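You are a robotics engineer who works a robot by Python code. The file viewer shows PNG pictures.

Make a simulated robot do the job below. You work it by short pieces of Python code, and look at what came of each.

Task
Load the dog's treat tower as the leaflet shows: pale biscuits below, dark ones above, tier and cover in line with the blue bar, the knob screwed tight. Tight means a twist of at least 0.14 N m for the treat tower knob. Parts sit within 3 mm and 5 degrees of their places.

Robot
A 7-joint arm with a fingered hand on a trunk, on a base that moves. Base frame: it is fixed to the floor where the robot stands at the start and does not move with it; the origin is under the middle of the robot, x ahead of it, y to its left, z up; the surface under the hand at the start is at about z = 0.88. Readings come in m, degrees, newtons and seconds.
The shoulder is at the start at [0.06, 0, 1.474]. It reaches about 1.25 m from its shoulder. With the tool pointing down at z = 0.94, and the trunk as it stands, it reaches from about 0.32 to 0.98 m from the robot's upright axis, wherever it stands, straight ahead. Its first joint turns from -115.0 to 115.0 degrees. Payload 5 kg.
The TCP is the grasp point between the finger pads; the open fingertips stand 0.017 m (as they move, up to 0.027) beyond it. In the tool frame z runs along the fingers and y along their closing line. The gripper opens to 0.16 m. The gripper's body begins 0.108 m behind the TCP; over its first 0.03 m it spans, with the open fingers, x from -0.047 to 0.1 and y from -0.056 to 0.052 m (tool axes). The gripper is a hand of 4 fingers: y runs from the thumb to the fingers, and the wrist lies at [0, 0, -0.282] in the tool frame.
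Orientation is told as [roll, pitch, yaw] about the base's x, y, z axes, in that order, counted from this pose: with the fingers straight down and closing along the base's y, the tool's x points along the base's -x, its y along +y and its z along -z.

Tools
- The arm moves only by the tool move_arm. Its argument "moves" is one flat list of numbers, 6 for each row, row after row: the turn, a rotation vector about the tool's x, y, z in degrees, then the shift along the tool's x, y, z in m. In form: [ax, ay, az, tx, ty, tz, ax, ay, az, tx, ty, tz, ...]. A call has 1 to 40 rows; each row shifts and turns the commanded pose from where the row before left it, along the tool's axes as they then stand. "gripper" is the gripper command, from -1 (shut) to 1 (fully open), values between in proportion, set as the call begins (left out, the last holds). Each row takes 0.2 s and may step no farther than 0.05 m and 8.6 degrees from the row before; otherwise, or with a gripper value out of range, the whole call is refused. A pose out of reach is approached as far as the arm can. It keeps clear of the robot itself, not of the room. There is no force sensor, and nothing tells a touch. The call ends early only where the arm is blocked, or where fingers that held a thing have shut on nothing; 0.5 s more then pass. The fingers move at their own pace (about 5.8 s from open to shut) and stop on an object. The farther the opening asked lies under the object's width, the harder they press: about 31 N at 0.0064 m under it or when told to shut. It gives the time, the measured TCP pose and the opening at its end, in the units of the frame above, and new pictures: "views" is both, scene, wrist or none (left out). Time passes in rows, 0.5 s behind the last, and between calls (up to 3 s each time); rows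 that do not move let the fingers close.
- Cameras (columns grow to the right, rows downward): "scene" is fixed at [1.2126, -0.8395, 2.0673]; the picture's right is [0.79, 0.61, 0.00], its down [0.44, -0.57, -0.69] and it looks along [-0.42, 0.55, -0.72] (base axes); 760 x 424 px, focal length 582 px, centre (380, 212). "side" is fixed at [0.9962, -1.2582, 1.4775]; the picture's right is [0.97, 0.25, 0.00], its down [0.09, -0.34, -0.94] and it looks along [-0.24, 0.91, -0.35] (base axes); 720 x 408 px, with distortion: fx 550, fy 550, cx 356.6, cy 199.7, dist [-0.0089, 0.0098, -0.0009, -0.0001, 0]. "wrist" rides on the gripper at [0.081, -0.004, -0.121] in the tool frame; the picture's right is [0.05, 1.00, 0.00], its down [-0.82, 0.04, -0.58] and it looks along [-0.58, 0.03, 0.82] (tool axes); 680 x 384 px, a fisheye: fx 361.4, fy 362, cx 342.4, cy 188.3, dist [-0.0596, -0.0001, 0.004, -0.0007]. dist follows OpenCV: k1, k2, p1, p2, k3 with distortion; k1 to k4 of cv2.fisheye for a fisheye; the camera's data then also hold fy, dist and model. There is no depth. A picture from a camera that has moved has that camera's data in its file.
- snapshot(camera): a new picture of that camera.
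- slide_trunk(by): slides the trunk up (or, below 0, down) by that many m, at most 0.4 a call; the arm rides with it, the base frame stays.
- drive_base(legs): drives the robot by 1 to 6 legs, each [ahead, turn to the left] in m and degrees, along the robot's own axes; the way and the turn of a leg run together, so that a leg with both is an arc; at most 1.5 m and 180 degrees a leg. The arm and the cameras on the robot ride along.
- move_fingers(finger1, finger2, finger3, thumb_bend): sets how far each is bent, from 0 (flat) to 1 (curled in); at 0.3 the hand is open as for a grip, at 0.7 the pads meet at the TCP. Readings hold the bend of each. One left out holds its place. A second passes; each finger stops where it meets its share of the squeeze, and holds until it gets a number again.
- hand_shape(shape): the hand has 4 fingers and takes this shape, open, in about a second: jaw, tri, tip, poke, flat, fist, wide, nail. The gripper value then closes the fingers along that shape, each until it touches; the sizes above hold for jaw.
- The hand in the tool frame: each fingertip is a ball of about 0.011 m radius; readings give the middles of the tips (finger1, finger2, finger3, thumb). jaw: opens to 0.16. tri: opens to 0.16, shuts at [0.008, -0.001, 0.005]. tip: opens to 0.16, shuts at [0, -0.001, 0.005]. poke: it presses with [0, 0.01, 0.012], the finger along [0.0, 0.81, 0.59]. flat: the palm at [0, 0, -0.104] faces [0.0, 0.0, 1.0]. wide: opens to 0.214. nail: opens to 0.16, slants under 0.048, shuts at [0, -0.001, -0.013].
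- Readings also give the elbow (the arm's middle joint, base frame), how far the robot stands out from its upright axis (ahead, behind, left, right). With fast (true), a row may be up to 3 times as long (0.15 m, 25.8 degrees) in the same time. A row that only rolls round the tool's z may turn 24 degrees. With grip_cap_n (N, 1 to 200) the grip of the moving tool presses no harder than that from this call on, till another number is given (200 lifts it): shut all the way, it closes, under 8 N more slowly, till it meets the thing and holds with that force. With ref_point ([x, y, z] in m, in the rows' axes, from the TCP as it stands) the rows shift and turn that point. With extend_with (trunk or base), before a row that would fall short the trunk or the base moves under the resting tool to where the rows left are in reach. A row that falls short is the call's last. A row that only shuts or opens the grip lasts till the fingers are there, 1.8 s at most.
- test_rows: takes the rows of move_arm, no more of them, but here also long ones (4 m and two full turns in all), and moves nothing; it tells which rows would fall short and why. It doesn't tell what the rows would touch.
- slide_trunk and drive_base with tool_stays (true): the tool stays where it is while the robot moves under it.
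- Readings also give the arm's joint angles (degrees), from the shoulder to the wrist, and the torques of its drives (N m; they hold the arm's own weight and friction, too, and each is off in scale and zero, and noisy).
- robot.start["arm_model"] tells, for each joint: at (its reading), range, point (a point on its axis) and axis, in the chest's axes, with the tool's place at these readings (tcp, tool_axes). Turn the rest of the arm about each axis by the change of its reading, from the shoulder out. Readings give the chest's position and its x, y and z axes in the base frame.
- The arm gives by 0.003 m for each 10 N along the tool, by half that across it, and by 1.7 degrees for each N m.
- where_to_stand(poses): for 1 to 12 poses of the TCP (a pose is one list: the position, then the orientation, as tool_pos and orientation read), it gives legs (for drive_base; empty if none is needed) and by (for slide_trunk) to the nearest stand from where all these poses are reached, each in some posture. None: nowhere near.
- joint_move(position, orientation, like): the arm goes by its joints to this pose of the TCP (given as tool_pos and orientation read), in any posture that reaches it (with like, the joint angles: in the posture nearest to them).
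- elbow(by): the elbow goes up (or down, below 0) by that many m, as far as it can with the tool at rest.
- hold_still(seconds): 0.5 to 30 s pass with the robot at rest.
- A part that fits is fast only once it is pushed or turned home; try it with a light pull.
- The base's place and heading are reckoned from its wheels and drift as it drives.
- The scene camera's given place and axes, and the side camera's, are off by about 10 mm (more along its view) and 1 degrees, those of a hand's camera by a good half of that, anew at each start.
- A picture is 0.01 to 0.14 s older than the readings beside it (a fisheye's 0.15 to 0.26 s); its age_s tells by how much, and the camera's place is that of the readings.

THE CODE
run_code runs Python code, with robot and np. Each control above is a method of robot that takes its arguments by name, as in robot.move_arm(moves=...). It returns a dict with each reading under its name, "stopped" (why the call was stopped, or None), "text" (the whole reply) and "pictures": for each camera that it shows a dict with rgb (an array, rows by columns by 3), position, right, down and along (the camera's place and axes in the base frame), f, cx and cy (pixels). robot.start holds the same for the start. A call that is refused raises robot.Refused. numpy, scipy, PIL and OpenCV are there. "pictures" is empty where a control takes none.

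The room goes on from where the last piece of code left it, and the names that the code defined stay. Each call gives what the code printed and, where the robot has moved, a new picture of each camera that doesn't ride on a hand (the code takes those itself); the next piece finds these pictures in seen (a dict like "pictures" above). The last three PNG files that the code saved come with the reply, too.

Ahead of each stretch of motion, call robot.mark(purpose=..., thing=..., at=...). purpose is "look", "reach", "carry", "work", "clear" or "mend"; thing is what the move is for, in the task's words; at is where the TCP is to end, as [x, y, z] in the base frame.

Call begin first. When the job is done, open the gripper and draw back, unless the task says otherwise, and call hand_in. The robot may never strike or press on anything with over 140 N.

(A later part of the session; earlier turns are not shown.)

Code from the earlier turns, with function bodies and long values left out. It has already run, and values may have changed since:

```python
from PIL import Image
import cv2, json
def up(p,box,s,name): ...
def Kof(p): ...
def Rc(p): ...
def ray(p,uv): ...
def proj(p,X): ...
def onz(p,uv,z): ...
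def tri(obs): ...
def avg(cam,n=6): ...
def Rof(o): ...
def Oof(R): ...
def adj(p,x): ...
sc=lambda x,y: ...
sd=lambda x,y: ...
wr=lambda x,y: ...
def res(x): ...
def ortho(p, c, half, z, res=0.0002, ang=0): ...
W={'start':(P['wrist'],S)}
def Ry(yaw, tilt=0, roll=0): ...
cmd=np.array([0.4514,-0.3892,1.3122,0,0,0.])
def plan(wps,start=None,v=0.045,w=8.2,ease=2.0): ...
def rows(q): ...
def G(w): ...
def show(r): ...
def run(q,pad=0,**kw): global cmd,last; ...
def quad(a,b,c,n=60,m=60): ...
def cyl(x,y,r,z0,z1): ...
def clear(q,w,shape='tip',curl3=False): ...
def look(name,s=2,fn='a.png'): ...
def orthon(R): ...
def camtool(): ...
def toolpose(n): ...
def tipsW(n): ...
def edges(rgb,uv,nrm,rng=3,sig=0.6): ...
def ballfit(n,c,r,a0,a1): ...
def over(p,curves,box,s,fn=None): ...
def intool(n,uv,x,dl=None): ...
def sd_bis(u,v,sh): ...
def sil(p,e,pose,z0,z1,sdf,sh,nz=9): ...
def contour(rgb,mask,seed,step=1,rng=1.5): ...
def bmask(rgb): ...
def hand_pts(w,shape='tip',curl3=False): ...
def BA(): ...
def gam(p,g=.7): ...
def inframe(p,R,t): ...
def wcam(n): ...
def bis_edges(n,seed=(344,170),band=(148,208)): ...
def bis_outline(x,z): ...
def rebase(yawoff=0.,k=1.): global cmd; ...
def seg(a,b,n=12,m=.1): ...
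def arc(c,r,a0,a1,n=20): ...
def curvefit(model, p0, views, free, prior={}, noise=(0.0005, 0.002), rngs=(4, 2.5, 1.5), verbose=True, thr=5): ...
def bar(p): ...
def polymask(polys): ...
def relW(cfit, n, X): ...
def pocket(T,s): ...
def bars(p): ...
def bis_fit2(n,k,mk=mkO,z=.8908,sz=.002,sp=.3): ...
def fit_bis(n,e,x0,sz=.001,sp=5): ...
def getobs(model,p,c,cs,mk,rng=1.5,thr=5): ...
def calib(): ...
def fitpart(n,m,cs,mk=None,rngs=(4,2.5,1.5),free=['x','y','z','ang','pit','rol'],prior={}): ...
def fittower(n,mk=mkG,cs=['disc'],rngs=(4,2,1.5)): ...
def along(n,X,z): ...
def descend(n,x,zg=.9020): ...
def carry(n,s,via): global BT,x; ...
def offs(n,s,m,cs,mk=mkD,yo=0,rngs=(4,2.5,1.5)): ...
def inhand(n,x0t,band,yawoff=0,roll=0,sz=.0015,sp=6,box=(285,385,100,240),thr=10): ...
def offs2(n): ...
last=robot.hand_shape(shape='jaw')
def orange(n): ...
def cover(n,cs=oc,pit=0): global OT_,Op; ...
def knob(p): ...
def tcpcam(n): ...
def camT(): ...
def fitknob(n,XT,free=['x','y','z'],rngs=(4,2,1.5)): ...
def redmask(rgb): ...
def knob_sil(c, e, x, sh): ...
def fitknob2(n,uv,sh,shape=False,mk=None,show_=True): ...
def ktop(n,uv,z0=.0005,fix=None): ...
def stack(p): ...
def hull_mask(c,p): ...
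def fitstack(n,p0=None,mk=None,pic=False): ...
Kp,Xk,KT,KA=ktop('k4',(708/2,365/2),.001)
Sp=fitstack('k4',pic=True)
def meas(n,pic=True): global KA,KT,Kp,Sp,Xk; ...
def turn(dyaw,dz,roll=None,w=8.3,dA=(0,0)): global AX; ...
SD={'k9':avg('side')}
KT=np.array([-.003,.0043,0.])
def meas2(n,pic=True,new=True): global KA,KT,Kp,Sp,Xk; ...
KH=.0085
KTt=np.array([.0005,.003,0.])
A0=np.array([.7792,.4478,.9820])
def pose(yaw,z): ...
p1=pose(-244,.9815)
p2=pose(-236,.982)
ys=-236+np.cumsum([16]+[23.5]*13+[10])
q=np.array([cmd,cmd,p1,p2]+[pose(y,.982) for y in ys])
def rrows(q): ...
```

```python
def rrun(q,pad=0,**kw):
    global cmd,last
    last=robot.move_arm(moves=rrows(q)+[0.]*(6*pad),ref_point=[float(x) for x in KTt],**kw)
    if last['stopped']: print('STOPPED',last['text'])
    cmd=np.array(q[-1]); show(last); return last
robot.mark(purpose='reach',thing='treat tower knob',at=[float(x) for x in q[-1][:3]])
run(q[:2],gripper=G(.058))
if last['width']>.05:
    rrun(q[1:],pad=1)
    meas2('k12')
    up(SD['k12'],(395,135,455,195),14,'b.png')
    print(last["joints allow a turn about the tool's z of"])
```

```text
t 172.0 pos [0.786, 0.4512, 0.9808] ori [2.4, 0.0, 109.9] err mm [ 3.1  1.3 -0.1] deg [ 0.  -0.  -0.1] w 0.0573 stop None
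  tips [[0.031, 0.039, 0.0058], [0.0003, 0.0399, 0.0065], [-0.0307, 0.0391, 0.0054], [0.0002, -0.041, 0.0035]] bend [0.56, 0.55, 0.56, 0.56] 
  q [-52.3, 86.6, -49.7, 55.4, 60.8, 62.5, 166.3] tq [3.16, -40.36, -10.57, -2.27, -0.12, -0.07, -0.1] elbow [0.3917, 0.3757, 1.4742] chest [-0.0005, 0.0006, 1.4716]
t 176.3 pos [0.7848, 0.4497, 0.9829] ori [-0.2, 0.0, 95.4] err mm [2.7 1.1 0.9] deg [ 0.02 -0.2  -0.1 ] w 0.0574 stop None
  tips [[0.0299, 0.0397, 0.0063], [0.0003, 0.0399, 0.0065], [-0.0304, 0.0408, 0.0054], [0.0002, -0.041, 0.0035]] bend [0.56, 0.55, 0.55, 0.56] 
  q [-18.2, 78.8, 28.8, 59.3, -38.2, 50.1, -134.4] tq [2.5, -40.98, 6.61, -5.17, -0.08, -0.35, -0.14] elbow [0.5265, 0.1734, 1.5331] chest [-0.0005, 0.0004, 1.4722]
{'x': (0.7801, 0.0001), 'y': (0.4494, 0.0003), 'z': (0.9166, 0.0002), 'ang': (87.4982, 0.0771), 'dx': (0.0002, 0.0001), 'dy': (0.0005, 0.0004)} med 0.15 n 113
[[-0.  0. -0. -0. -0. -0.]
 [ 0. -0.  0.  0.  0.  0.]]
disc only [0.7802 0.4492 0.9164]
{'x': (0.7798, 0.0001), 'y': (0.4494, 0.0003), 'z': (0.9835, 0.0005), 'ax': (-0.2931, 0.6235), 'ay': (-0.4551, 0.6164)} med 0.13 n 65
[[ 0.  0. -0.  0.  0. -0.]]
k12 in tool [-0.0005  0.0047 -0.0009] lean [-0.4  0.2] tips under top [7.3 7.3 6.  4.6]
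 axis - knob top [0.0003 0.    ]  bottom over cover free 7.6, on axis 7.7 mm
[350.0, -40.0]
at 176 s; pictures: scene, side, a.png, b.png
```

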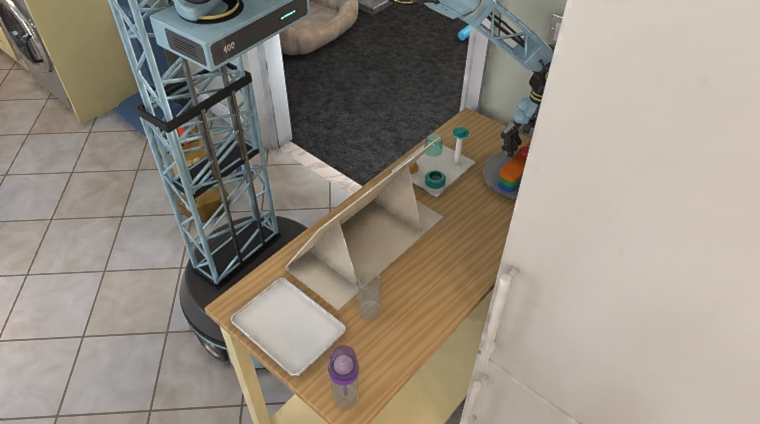

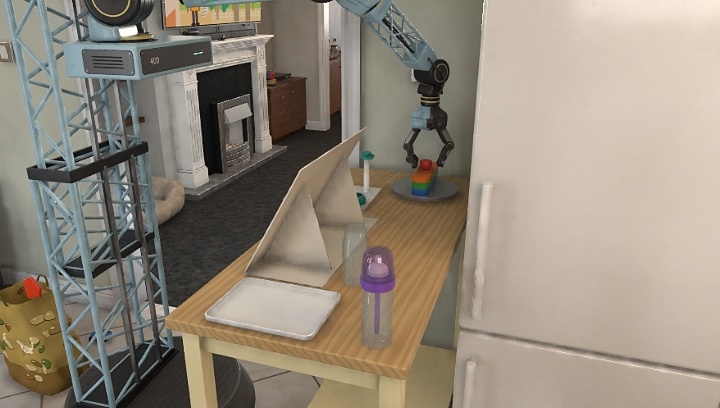

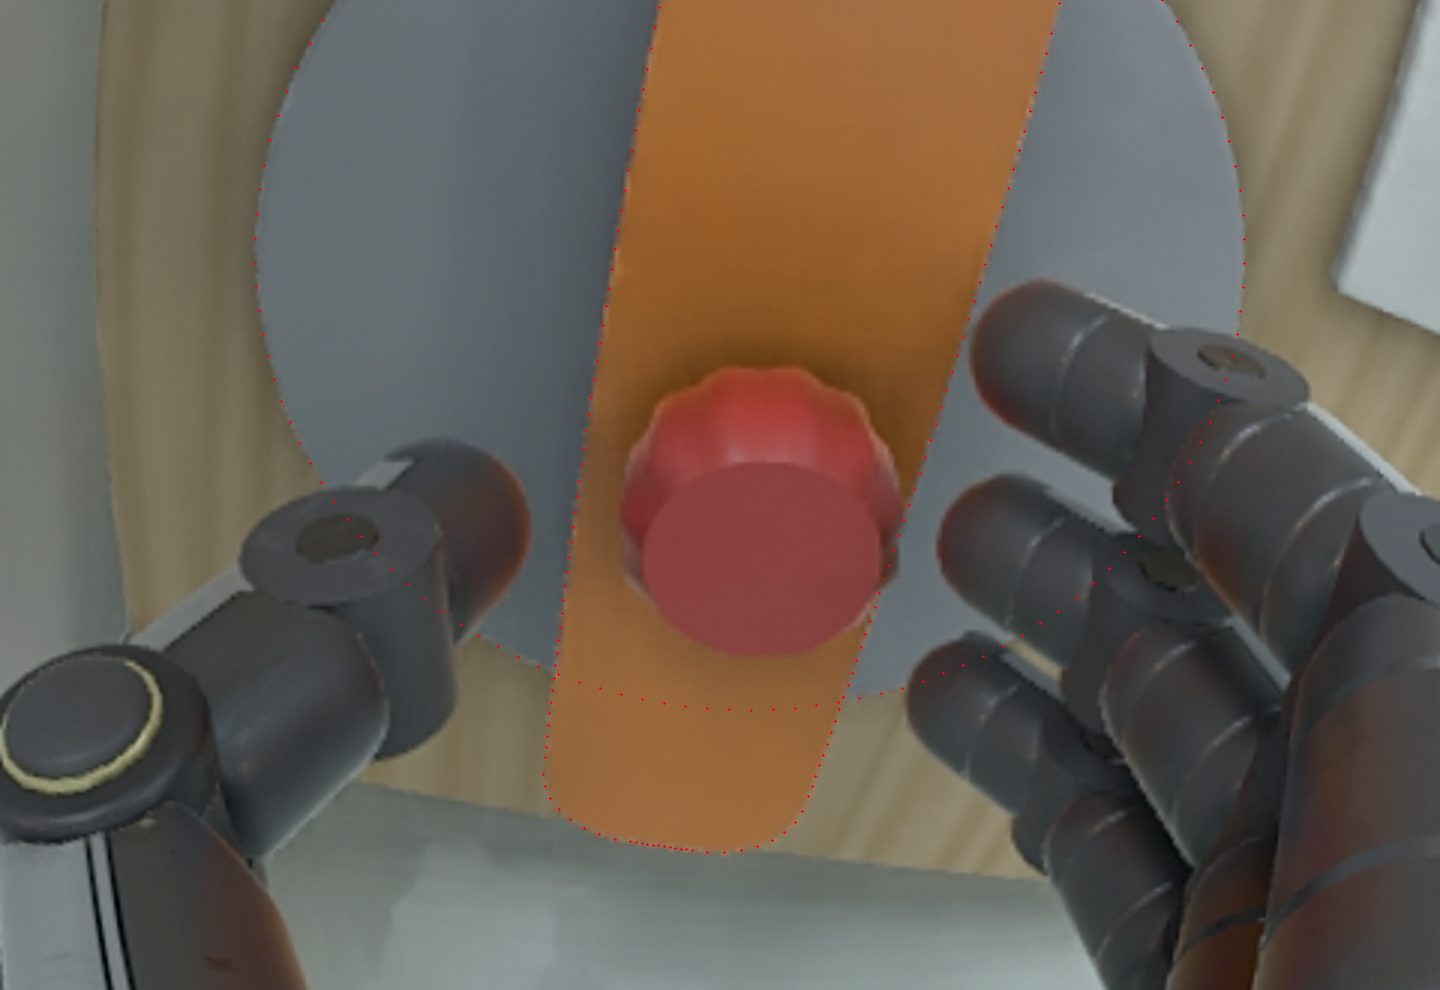

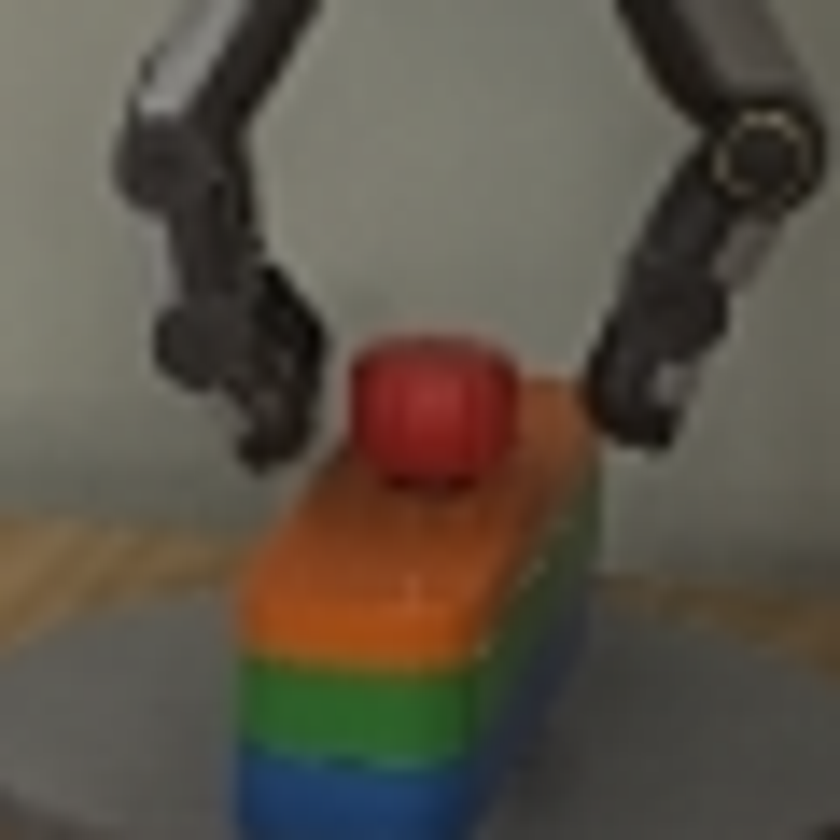

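```python
A0=np.array([.7778,.4476,.9808]); zz=.9808
p=pose(95.5,zz)
robot.mark(purpose='reach',thing='treat tower knob',at=[float(x) for x in p[:3]])
rrun(np.array([cmd,(cmd+p)/2,p]),pad=3,gripper=G(.028),grip_cap_n=10)
def stroke(dy,pitch=.0018):
    global zz
    n=int(np.ceil((abs(dy)-16)/23.8)); st=[8]+[(abs(dy)-16)/n]*n+[8]
    ys=cmd[3]+np.sign(dy)*np.cumsum(st); dz=pitch*dy/360
    zs=[zz+dz/2]*(n+1)+[zz+dz]; zz+=dz
    return np.array([cmd]+[pose(y,z) for y,z in zip(ys,zs)])
look('k13a')
q=stroke(-111)
robot.mark(purpose='work',thing='treat tower knob',at=[float(x) for x in q[-1][:3]])
rrun(q,pad=1)
KH=.007
meas2('k13')
up(SD['k13'],(395,135,455,195),14,'b.png')
def strip(ns,fn='c.png'):
    ims=[cv2.resize(np.clip(255*(W[n][0]['rgb'][100:235,285:425]/255.)**.6,0,255).astype(np.uint8),None,fx=5,fy=5,interpolation=cv2.INTER_CUBIC) for n in ns]
    Image.fromarray(np.hstack(ims)).save(fn)
strip(['k13a','k13'])
```

```text
t 178.3 pos [0.7836, 0.449, 0.9808] ori [-0.2, 0.0, 95.4] err mm [2.9 0.6 0. ] deg [ 0.02 -0.2  -0.1 ] w 0.0346 stop None
  tips [[0.0297, 0.0241, 0.0051], [-0.0001, 0.0303, 0.0059], [-0.0303, 0.0225, 0.0048], [0.0006, -0.0271, 0.0036]] bend [0.64, 0.6, 0.64, 0.62] 
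  q [-18.2, 78.8, 28.8, 59.5, -38.2, 49.9, -134.3] tq [2.84, -39.21, 5.99, -4.12, 0.07, 0.39, -0.01] elbow [0.5264, 0.172, 1.532] chest [-0.0004, 0.0005, 1.4722]
t 180.1 pos [0.7822, 0.4441, 0.9809] ori [0.1, -0.4, -15.6] err mm [ 4.7 -0.5  0.7] deg [-0.01 -0.41 -0.1 ] w 0.0344 stop None
  tips [[0.0297, 0.0241, 0.0051], [0.0007, 0.031, 0.0073], [-0.0303, 0.0225, 0.0048], [0.0006, -0.0271, 0.0036]] bend [0.64, 0.6, 0.64, 0.62] 
  q [-29.6, 74.8, 4.2, 61.2, -6.2, 43.8, -39.4] tq [-1.66, -39.75, 2.7, -5.49, 0.75, 0.53, -0.14] elbow [0.4865, 0.2455, 1.5667] chest [-0.0, 0.001, 1.4745]
{'x': (0.7812, 0.0002), 'y': (0.4475, 0.0001), 'z': (0.9169, 0.0002), 'ang': (86.4544, 0.0829), 'dx': (-0.0014, 0.0002), 'dy': (-0.0005, 0.0002)} med 0.59 n 99
[[-0.  0. -0. -0. -0. -0.]
 [ 0. -0.  0.  0.  0.  0.]]
disc only [0.7813 0.4474 0.9162]
{'x': (0.7811, 0.0004), 'y': (0.4477, 0.0001), 'z': (0.9842, 0.0005), 'ax': (1.0599, 0.6175), 'ay': (1.3135, 0.5824)} med 0.18 n 66
[[-0.  0. -0.  0.  0. -0.]]
k13 in tool [-0.0001  0.0043 -0.0026] lean [-2.  -0.6] tips under top [ 8.9 10.2  6.5  5.9]
 axis - knob top [ 0.0002 -0.0002]  bottom over cover free 8.0, on axis 7.7 mm
at 180 s; pictures: scene, side, a.png, b.png, c.png
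```

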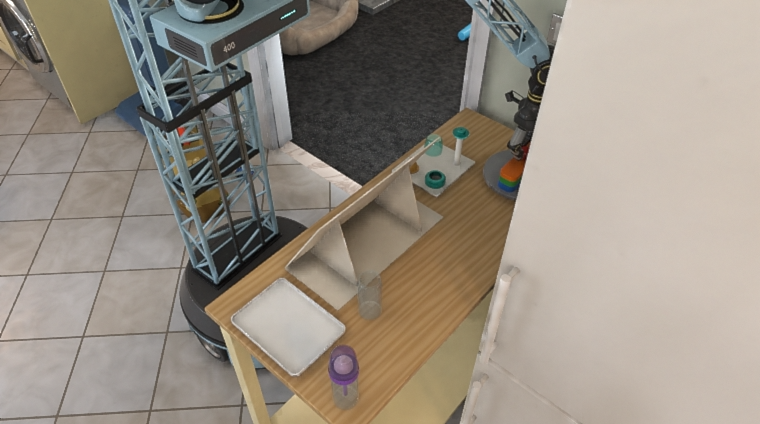

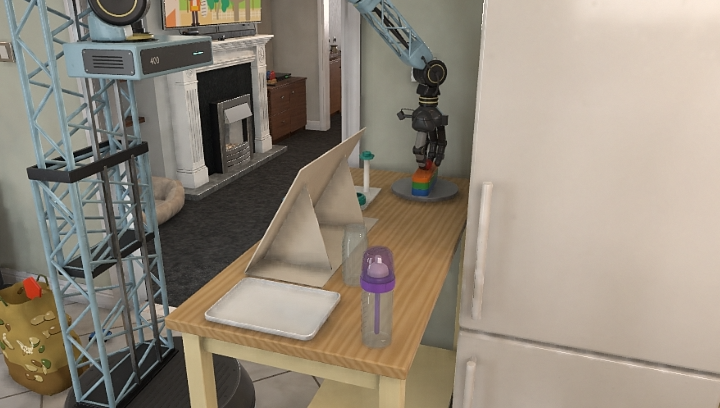

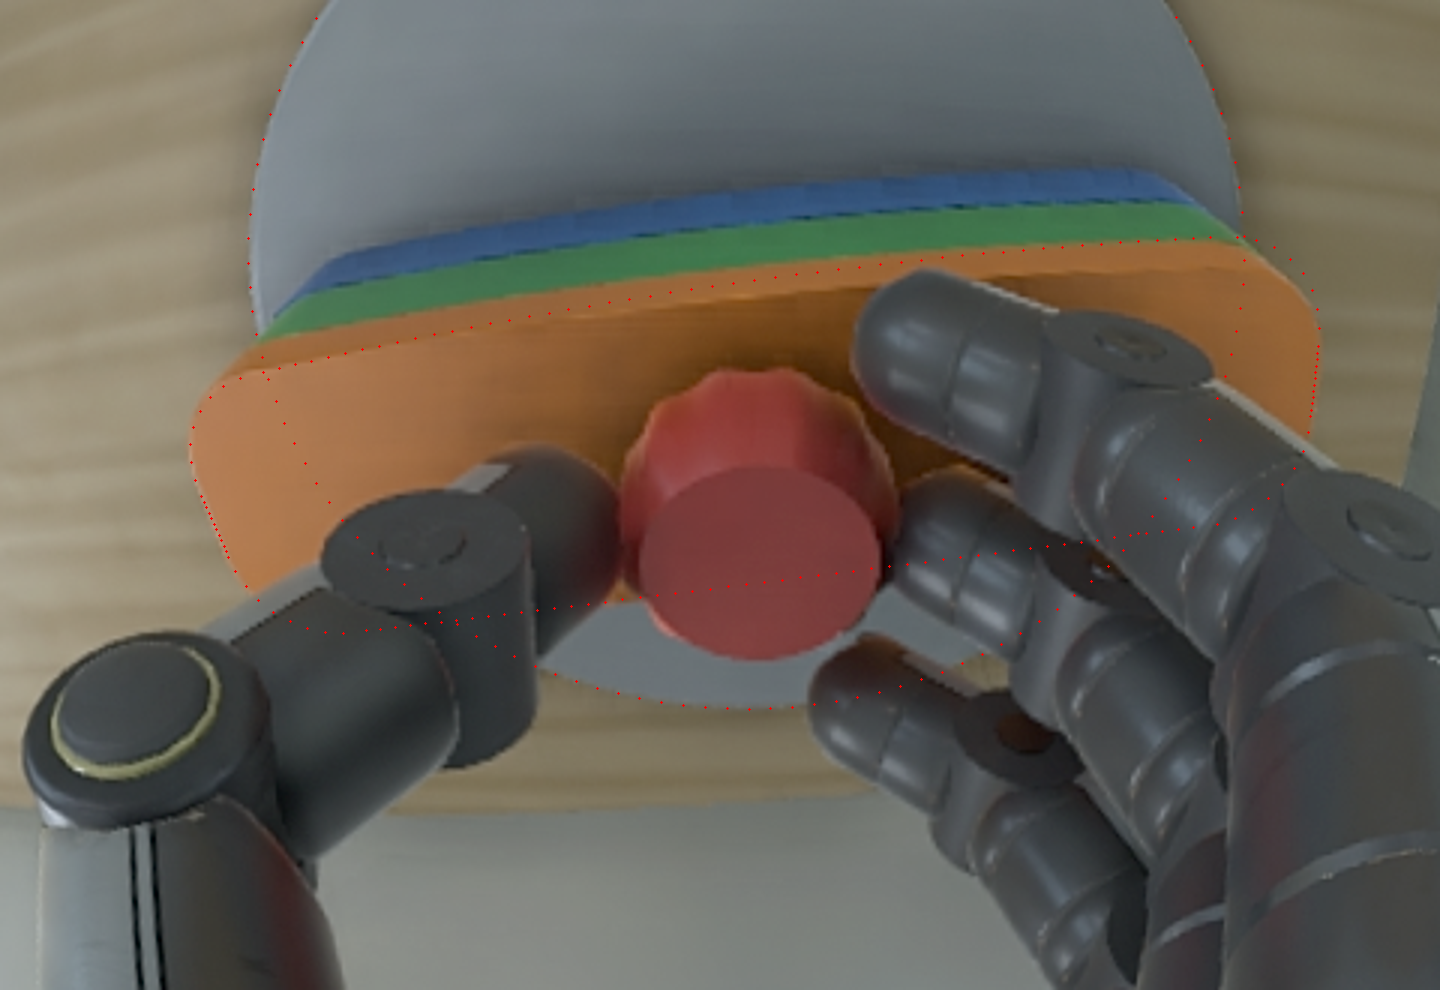

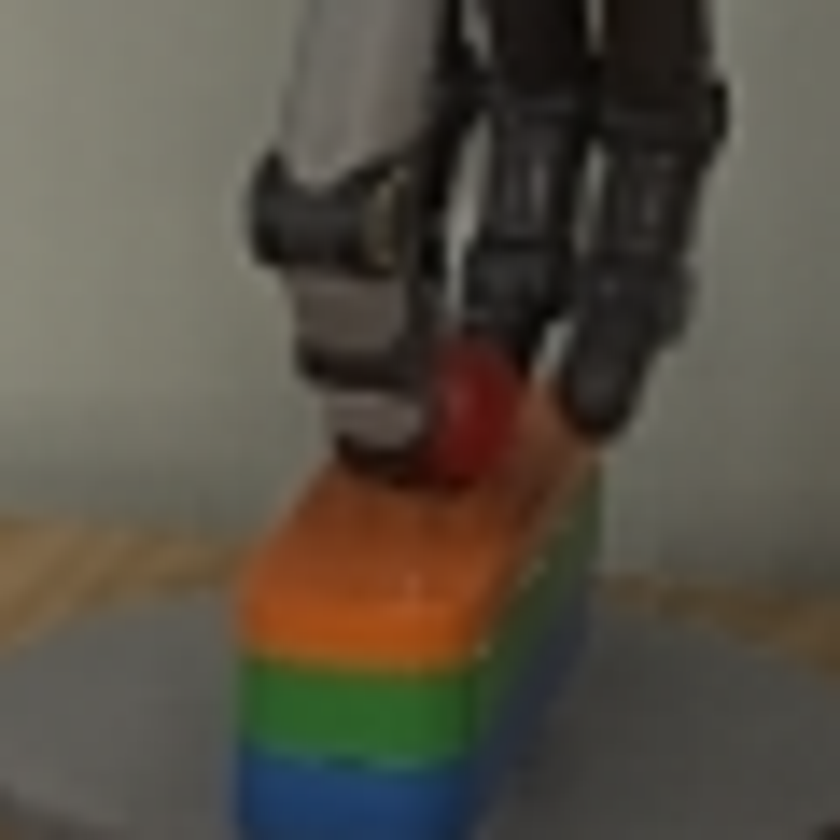

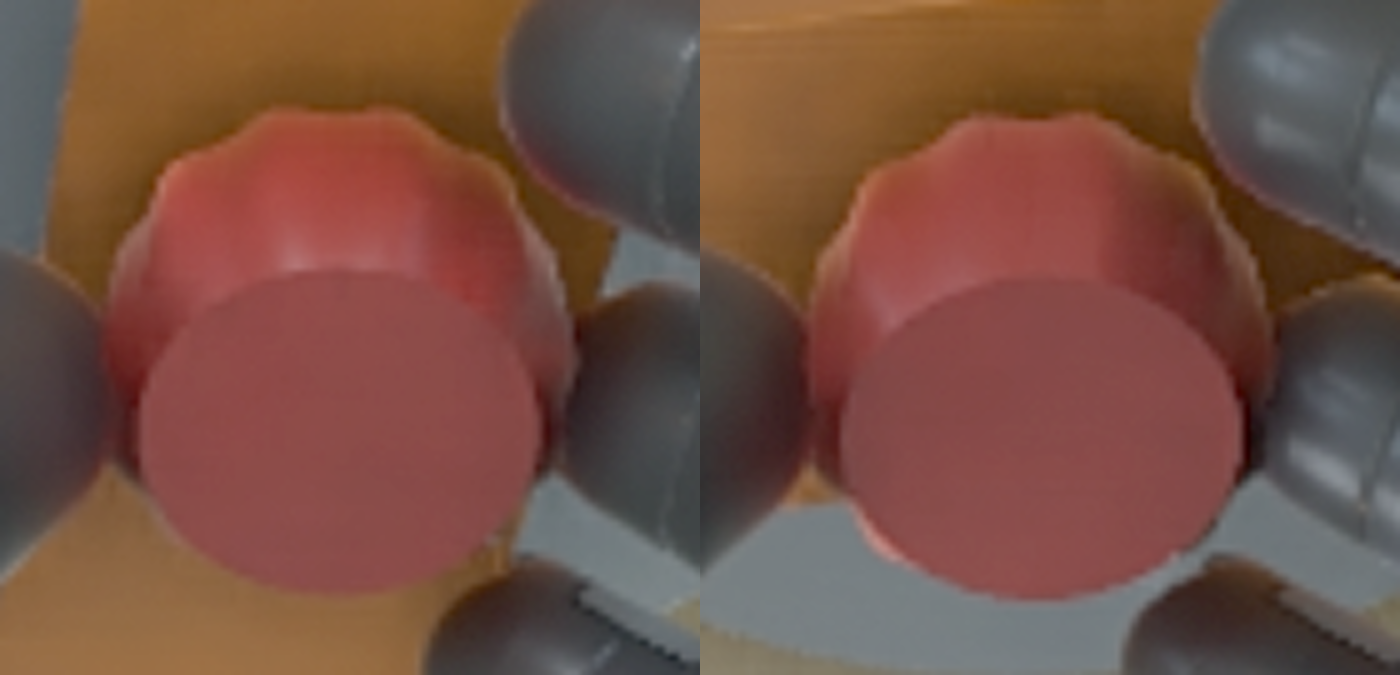

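```python
def sideshift(a,b):
    out=[]
    for r0,r1 in((178,181),(183,187),(190,194)):
        pa=SD[a]['rgb'][r0:r1+1,406:418].astype(float).mean(0); 
        best=[]
        for s in np.arange(-6,6.01,.05):
            pb=np.stack([np.interp(np.arange(406,418)+s,np.arange(720),SD[b]['rgb'][r0:r1+1,:,k].astype(float).mean(0)) for k in range(3)],1)
            best.append((((pa/pa.mean()-pb/pb.mean())**2).sum(),s))
        out.append(round(min(best)[1],2))
    print('near end shift px (cover,tier,bar; 1 px ~ 2 deg)',out); return out
sideshift('k9','k13')
q=stroke(-105)
robot.mark(purpose='work',thing='treat tower knob',at=[float(x) for x in q[-1][:3]])
rrun(q,pad=2)
Sp.update(x=.781,y=.4465,z=.9158,ang=87.)
meas2('k14'); sideshift('k9','k14')
up(SD['k14'],(395,135,455,195),14,'b.png')
strip(['k13','k14'])
```

```text
near end shift px (cover,tier,bar; 1 px ~ 2 deg) [np.float64(0.05), np.float64(0.05), np.float64(-0.05)]
t 181.8 pos [0.7759, 0.4492, 0.9801] ori [0.3, -0.2, -120.5] err mm [0.9 0.5 0.4] deg [-0.32 -0.16  0.  ] w 0.0325 stop None
  tips [[0.0297, 0.0239, 0.0053], [-0.0001, 0.0324, 0.0068], [-0.0303, 0.0225, 0.0048], [-0.0001, -0.0263, 0.0031]] bend [0.64, 0.59, 0.64, 0.62] 
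  q [-40.7, 76.1, -17.2, 60.8, 23.0, 46.2, 50.7] tq [0.7, -39.15, -3.42, -5.75, 0.2, -0.6, -0.12] elbow [0.444, 0.3119, 1.5546] chest [0.0003, 0.001, 1.4745]
{'x': (0.781, 0.0001), 'y': (0.4466, 0.0002), 'z': (0.9155, 0.0002), 'ang': (87.1341, 0.0666), 'dx': (0.0002, 0.0001), 'dy': (-0.0001, 0.0003)} med 0.18 n 113
[[ 0.  0. -0. -0.  0.  0.]
 [-0. -0.  0.  0. -0.  0.]]
disc only [0.781  0.4466 0.9153]
{'x': (0.7808, 0.0001), 'y': (0.4462, 0.0003), 'z': (0.9817, 0.0005), 'ax': (0.211, 0.6201), 'ay': (0.0097, 0.608)} med 0.13 n 62
[[-0. -0.  0. -0. -0.  0.]]
k14 in tool [-0.0006  0.0054 -0.0017] lean [-0.4  0.4] tips under top [7.1 8.3 6.2 5.1]
 axis - knob top [0.0002 0.0003]  bottom over cover free 6.8, on axis 7.4 mm
near end shift px (cover,tier,bar; 1 px ~ 2 deg) [np.float64(-0.1), np.float64(-0.0), np.float64(-0.0)]
at 182 s; pictures: scene, side, a.png, b.png, c.png
```

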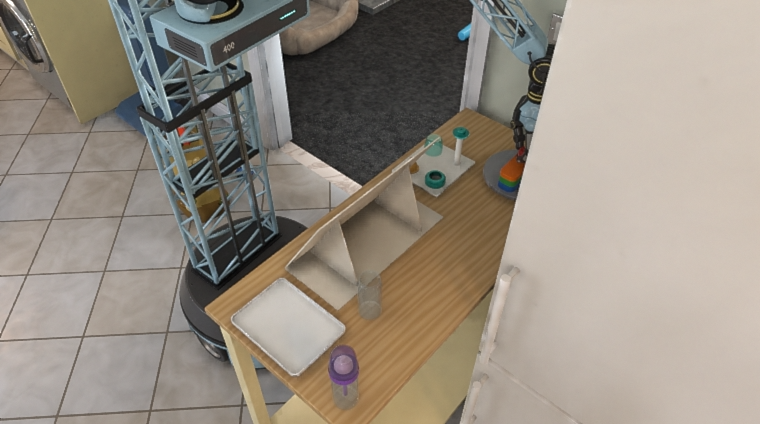

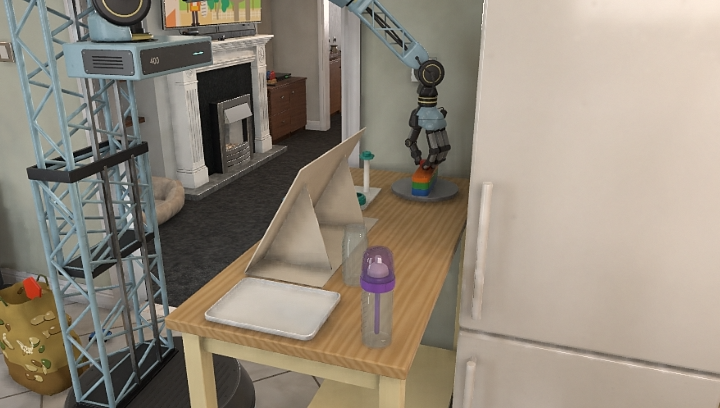

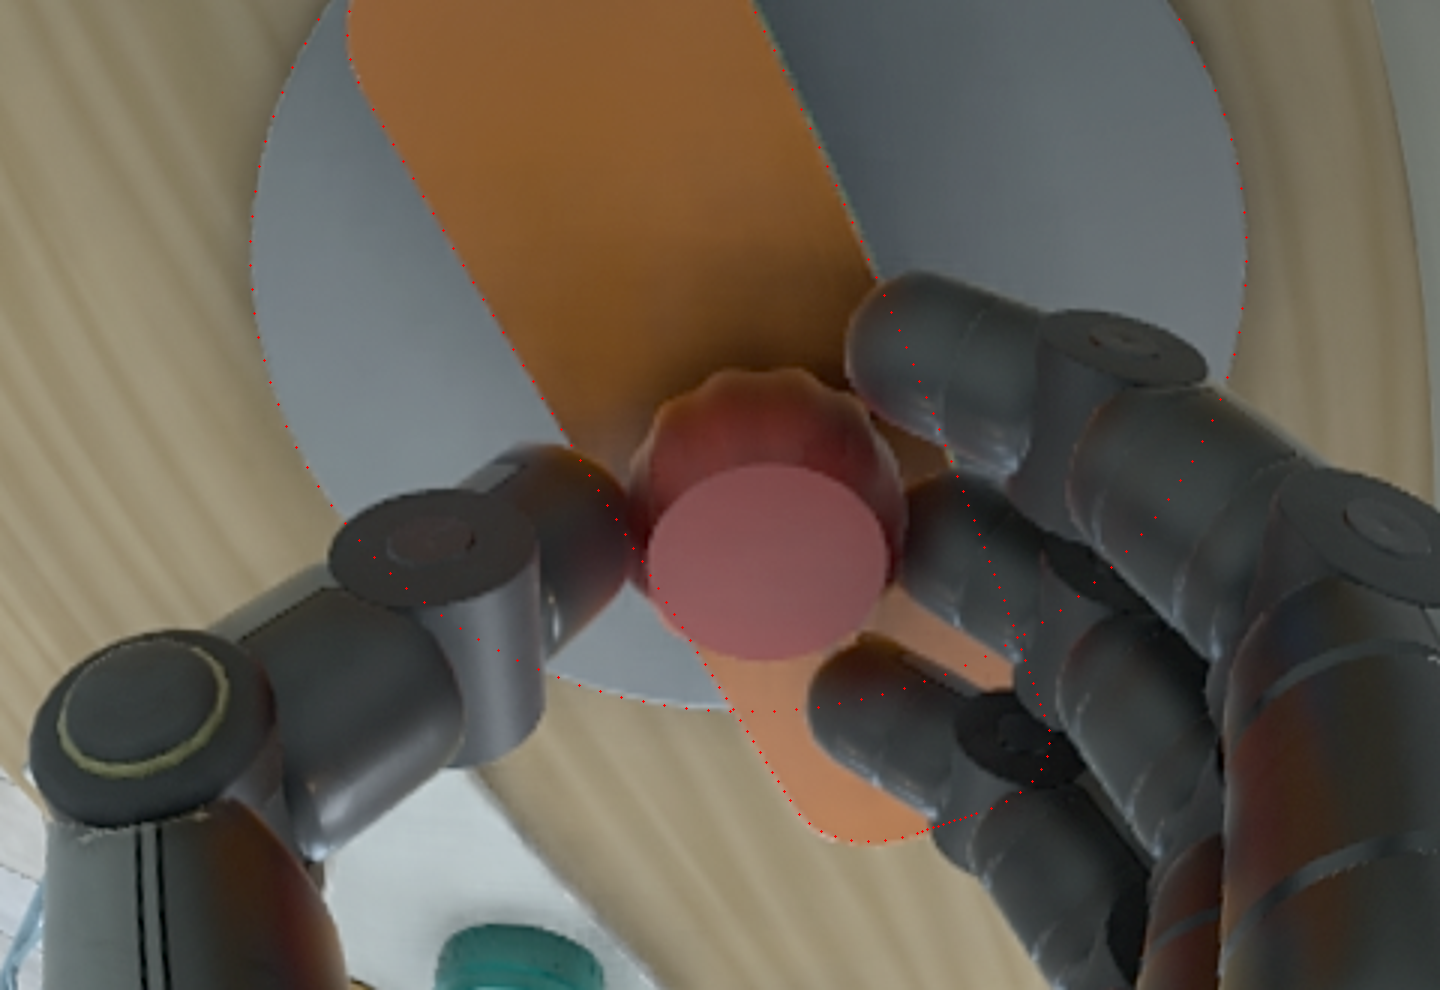

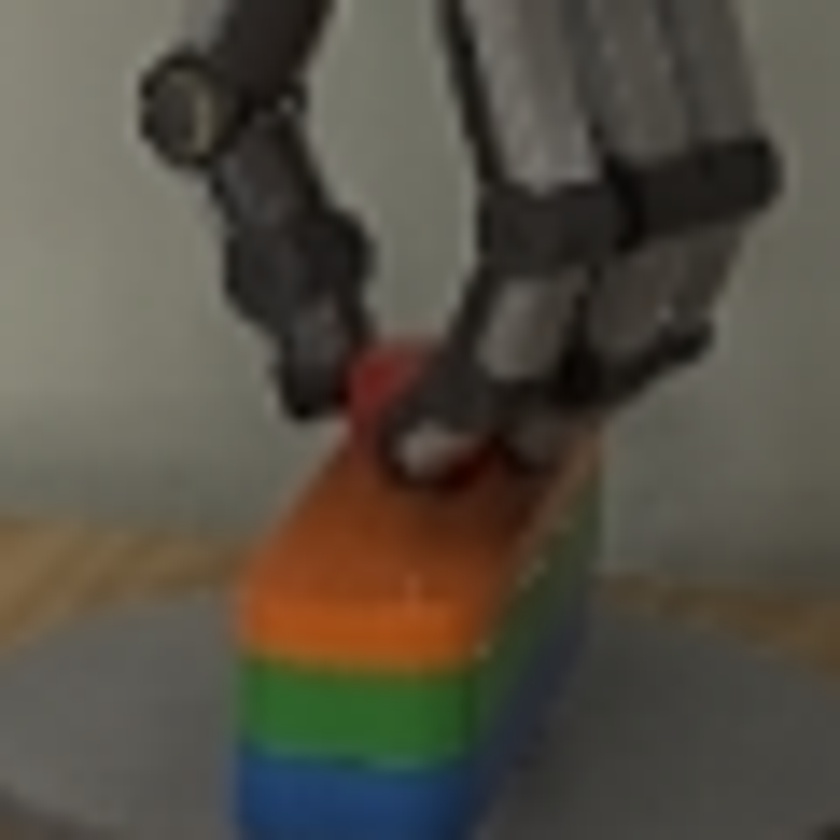

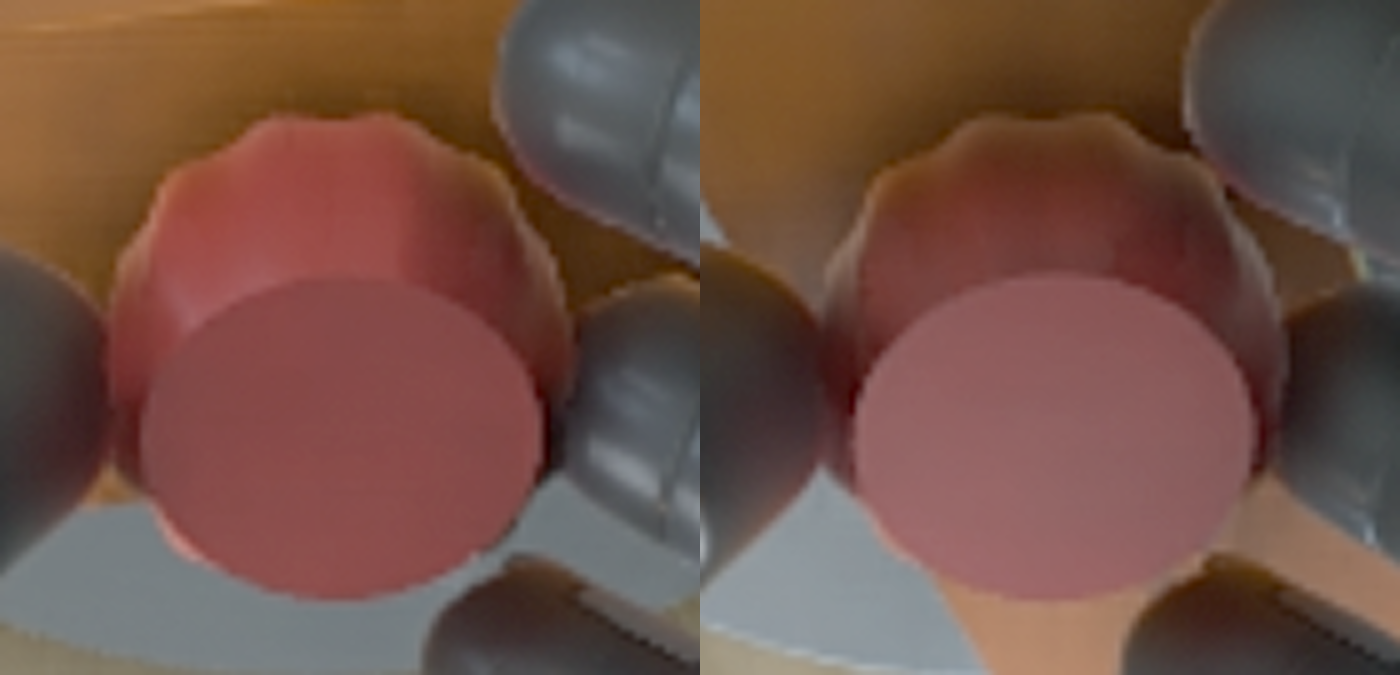

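```python
print(last["joints allow a turn about the tool's z of"])
q=stroke(-128)
print(robot.test_rows(moves=rows(q))['text'][:150])
robot.mark(purpose='work',thing='treat tower knob',at=[float(x) for x in q[-1][:3]])
rrun(q,pad=2)
Sp.update(x=.7795,y=.448,z=.9158,ang=87.); KH=.006
meas2('k15'); sideshift('k9','k15')
up(SD['k15'],(395,135,455,195),14,'b.png')
strip(['k14','k15'])
```

```text
[140.0, -260.0]
every row is in reach
fingertips at the last pose, as now bent (base frame): [[0.772, 0.414, 0.974], [0.752, 0.439, 0.972], [0.75, 0.47, 0.974], [0.80
t 183.8 pos [0.7844, 0.4504, 0.9802] ori [-0.1, 0.1, 111.3] err mm [4.  1.2 1.1] deg [-0.06 -0.13 -0.2 ] w 0.0321 stop None
  tips [[0.0294, 0.0216, 0.0056], [-0.0001, 0.0311, 0.0067], [-0.0297, 0.0215, 0.0055], [0.0006, -0.0273, 0.0039]] bend [0.65, 0.6, 0.65, 0.62] 
  q [-56.2, 88.6, -56.8, 59.4, 70.3, 62.6, 160.8] tq [1.15, -37.3, -10.63, -0.36, -0.17, 0.67, -0.03] elbow [0.3671, 0.3964, 1.4628] chest [-0.0005, -0.0004, 1.4731]
{'x': (0.7786, 0.0002), 'y': (0.4475, 0.0003), 'z': (0.9169, 0.0002), 'ang': (86.2841, 0.0713), 'dx': (0.0011, 0.0002), 'dy': (-0.0012, 0.0004)} med 0.47 n 119
[[-0.  0. -0. -0. -0. -0.]
 [ 0. -0.  0.  0. -0. -0.]]
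disc only [0.7791 0.4471 0.9155]
{'x': (0.7785, 0.0002), 'y': (0.4473, 0.0003), 'z': (0.982, 0.0005), 'ax': (-1.4055, 0.6299), 'ay': (-0.1488, 0.6214)} med 0.16 n 64
[[ 0.  0. -0.  0. -0.  0.]]
k15 in tool [ 0.0002  0.0042 -0.0023] lean [-1.2 -0.5] tips under top [8.7 9.2 7.3 5.9]
 axis - knob top [0.0001 0.0002]  bottom over cover free 5.8, on axis 5.6 mm
near end shift px (cover,tier,bar; 1 px ~ 2 deg) [np.float64(0.05), np.float64(0.05), np.float64(-0.0)]
at 184 s; pictures: scene, side, a.png, b.png, c.png
```

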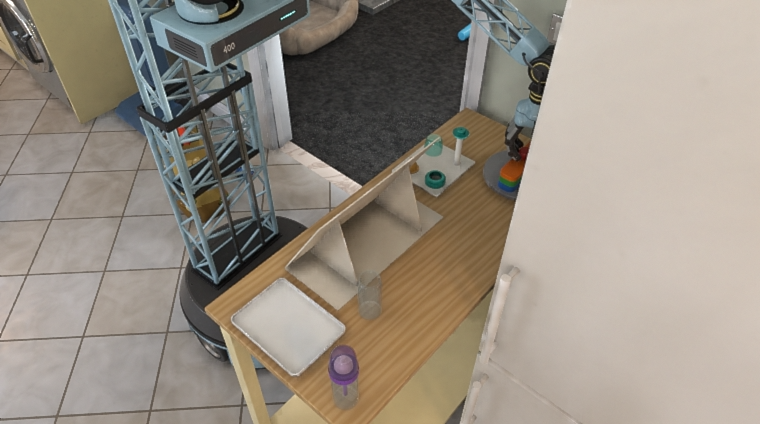

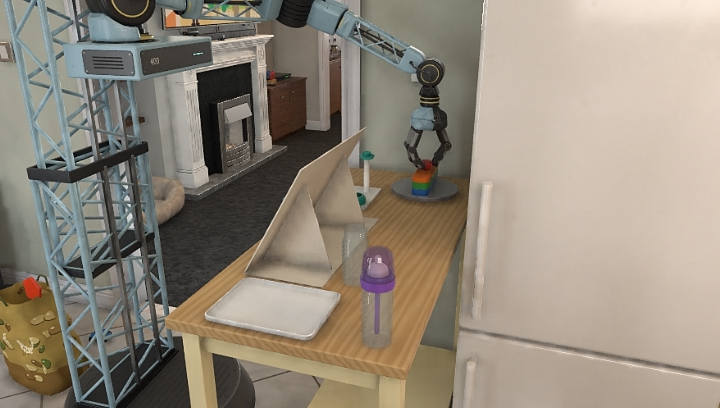

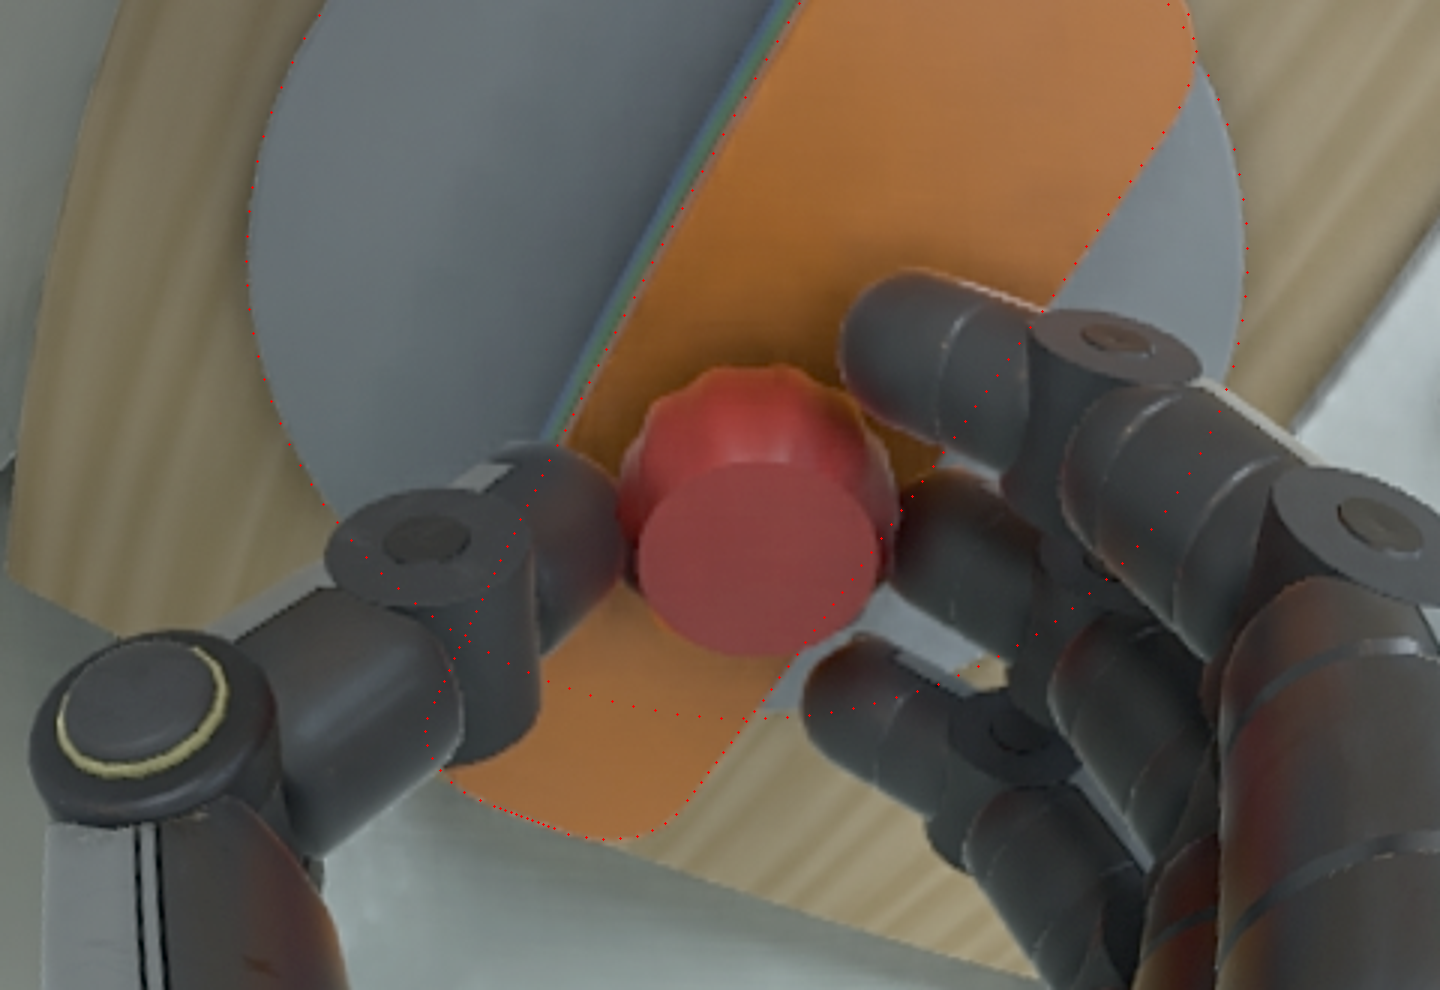

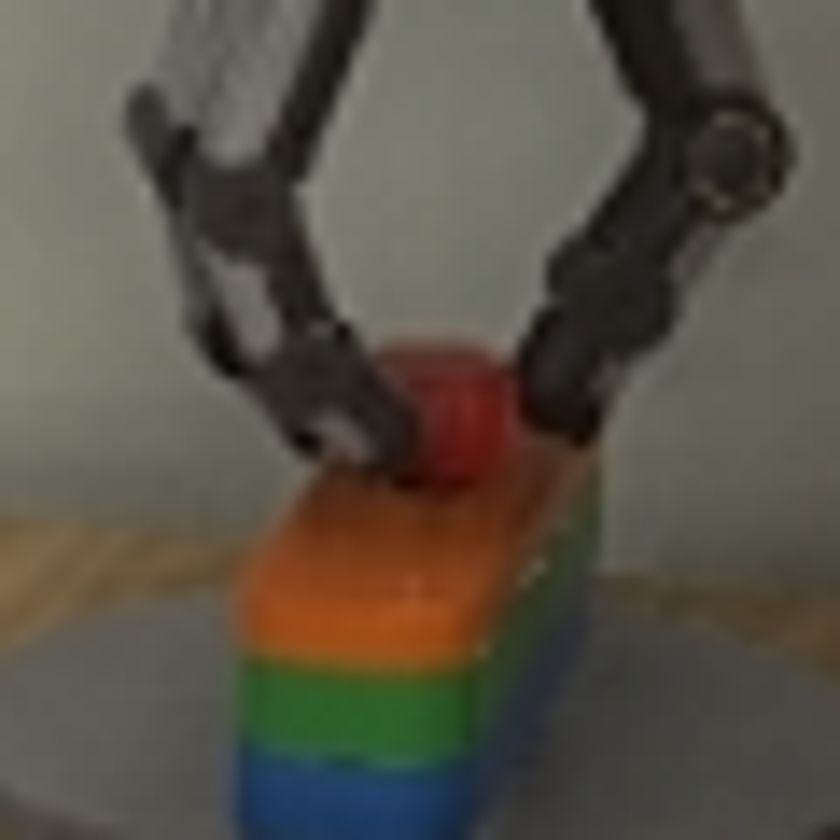

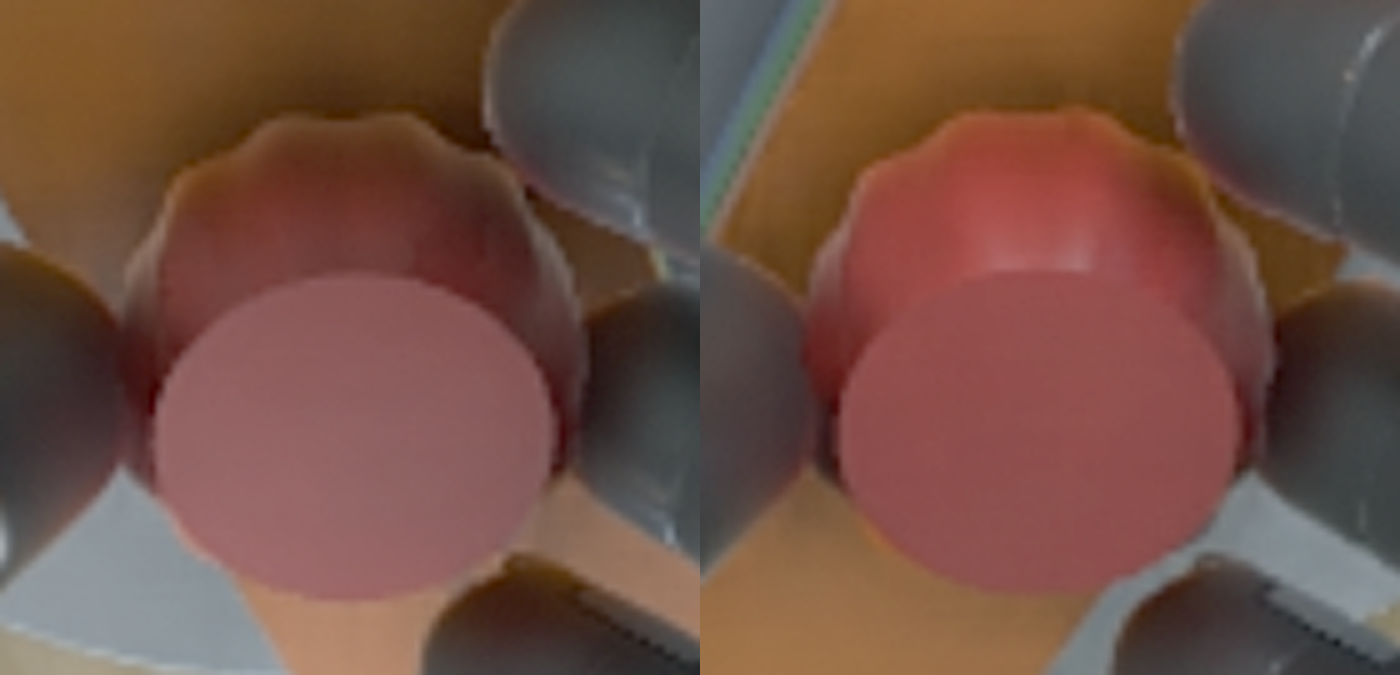

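```python
def windback(to,dz=0):
    global zz
    zz+=dz; q=stroke(to-cmd[3],pitch=0)
    robot.mark(purpose='reach',thing='treat tower knob',at=[float(x) for x in q[-1][:3]])
    rrun(np.vstack([[cmd]*3,q]),gripper=G(.058))
def grip(n=10,w=.028):
    rrun(np.array([cmd,cmd]),gripper=G(w),grip_cap_n=n)
def screw(dy,name,prev,pad=1):
    q=stroke(dy,pitch=.0015)
    robot.mark(purpose='work',thing='treat tower knob',at=[float(x) for x in q[-1][:3]])
    rrun(q,pad=pad)
    Sp.update(x=.7805,y=.4475,z=.9158,ang=87.)
    meas2(name); s=sideshift('k9',name)
    up(SD[name],(395,135,455,195),14,'b.png'); strip([prev,name]); return s
windback(111.5,dz=.0006)
SD['k16o']=avg('side'); look('k16o')
grip(); look('k16a'); KH=.0055
screw(-135,'k16','k16a')
```

```text
t 189.8 pos [0.7831, 0.4511, 0.9796] ori [-0.2, 0.3, 111.5] err mm [ 2.7  1.9 -0.1] deg [-0.21 -0.3   0.  ] w 0.0586 stop None
  tips [[0.0294, 0.0387, 0.0058], [-0.0004, 0.0403, 0.0058], [-0.0297, 0.0401, 0.007], [-0.0004, -0.042, 0.004]] bend [0.56, 0.55, 0.55, 0.55] 
  q [-16.6, 80.0, 32.8, 59.5, -43.6, 51.3, -147.9] tq [1.95, -40.54, 7.4, -5.13, -0.09, -0.23, -0.04] elbow [0.5301, 0.1651, 1.5248] chest [0.0001, -0.0001, 1.4734]
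t 191.2 pos [0.7831, 0.4514, 0.9797] ori [-0.2, 0.3, 111.3] err mm [2.7 2.2 0. ] deg [-0.21 -0.3  -0.2 ] w 0.0339 stop None
  tips [[0.0292, 0.0232, 0.0055], [-0.0007, 0.0312, 0.0064], [-0.0302, 0.0238, 0.0051], [0.0002, -0.0281, 0.0032]] bend [0.64, 0.6, 0.64, 0.62] 
  q [-16.6, 80.0, 32.8, 59.5, -43.5, 51.3, -147.7] tq [2.93, -39.69, 7.49, -4.64, 0.05, 0.12, -0.04] elbow [0.5308, 0.1622, 1.5264] chest [0.0001, -0.0001, 1.4734]
t 193.2 pos [0.7819, 0.444, 0.98] ori [0.1, -0.4, -23.6] err mm [ 4.8 -0.6  0.9] deg [-0.07 -0.41 -0.1 ] w 0.0298 stop None
  tips [[0.0295, 0.0202, 0.005], [-0.0003, 0.0314, 0.0071], [-0.03, 0.0203, 0.0057], [-0.0001, -0.0265, 0.0042]] bend [0.66, 0.6, 0.65, 0.62] 
  q [-30.7, 75.0, 2.0, 61.0, -3.2, 43.8, -32.8] tq [-1.32, -39.39, 2.44, -5.55, 0.89, 0.13, -0.1] elbow [0.4812, 0.2539, 1.5615] chest [0.001, 0.0011, 1.4736]
{'x': (0.7819, 0.0002), 'y': (0.4478, 0.0002), 'z': (0.9159, 0.0002), 'ang': (85.9537, 0.14), 'dx': (-0.0003, 0.0002), 'dy': (0.0, 0.0002)} med 0.3 n 86
[[-0.  0. -0. -0. -0. -0.]
 [ 0. -0.  0.  0.  0.  0.]]
disc only [0.7819 0.4477 0.9155]
{'x': (0.7819, 0.0003), 'y': (0.4479, 0.0001), 'z': (0.9815, 0.0005), 'ax': (1.0097, 0.6164), 'ay': (0.5002, 0.6129)} med 0.16 n 66
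[[-0. -0. -0. -0.  0. -0.]]
k16 in tool [-0.0002  0.0043 -0.0026] lean [-1.3 -0.7] tips under top [ 8.4 10.   7.8  6.4]
 axis - knob top [ 0. -0.]  bottom over cover free 6.3, on axis 6.3 mm
near end shift px (cover,tier,bar; 1 px ~ 2 deg) [np.float64(-0.0), np.float64(-0.0), np.float64(-0.0)]
at 193 s; pictures: scene, side, a.png, b.png, c.png
```

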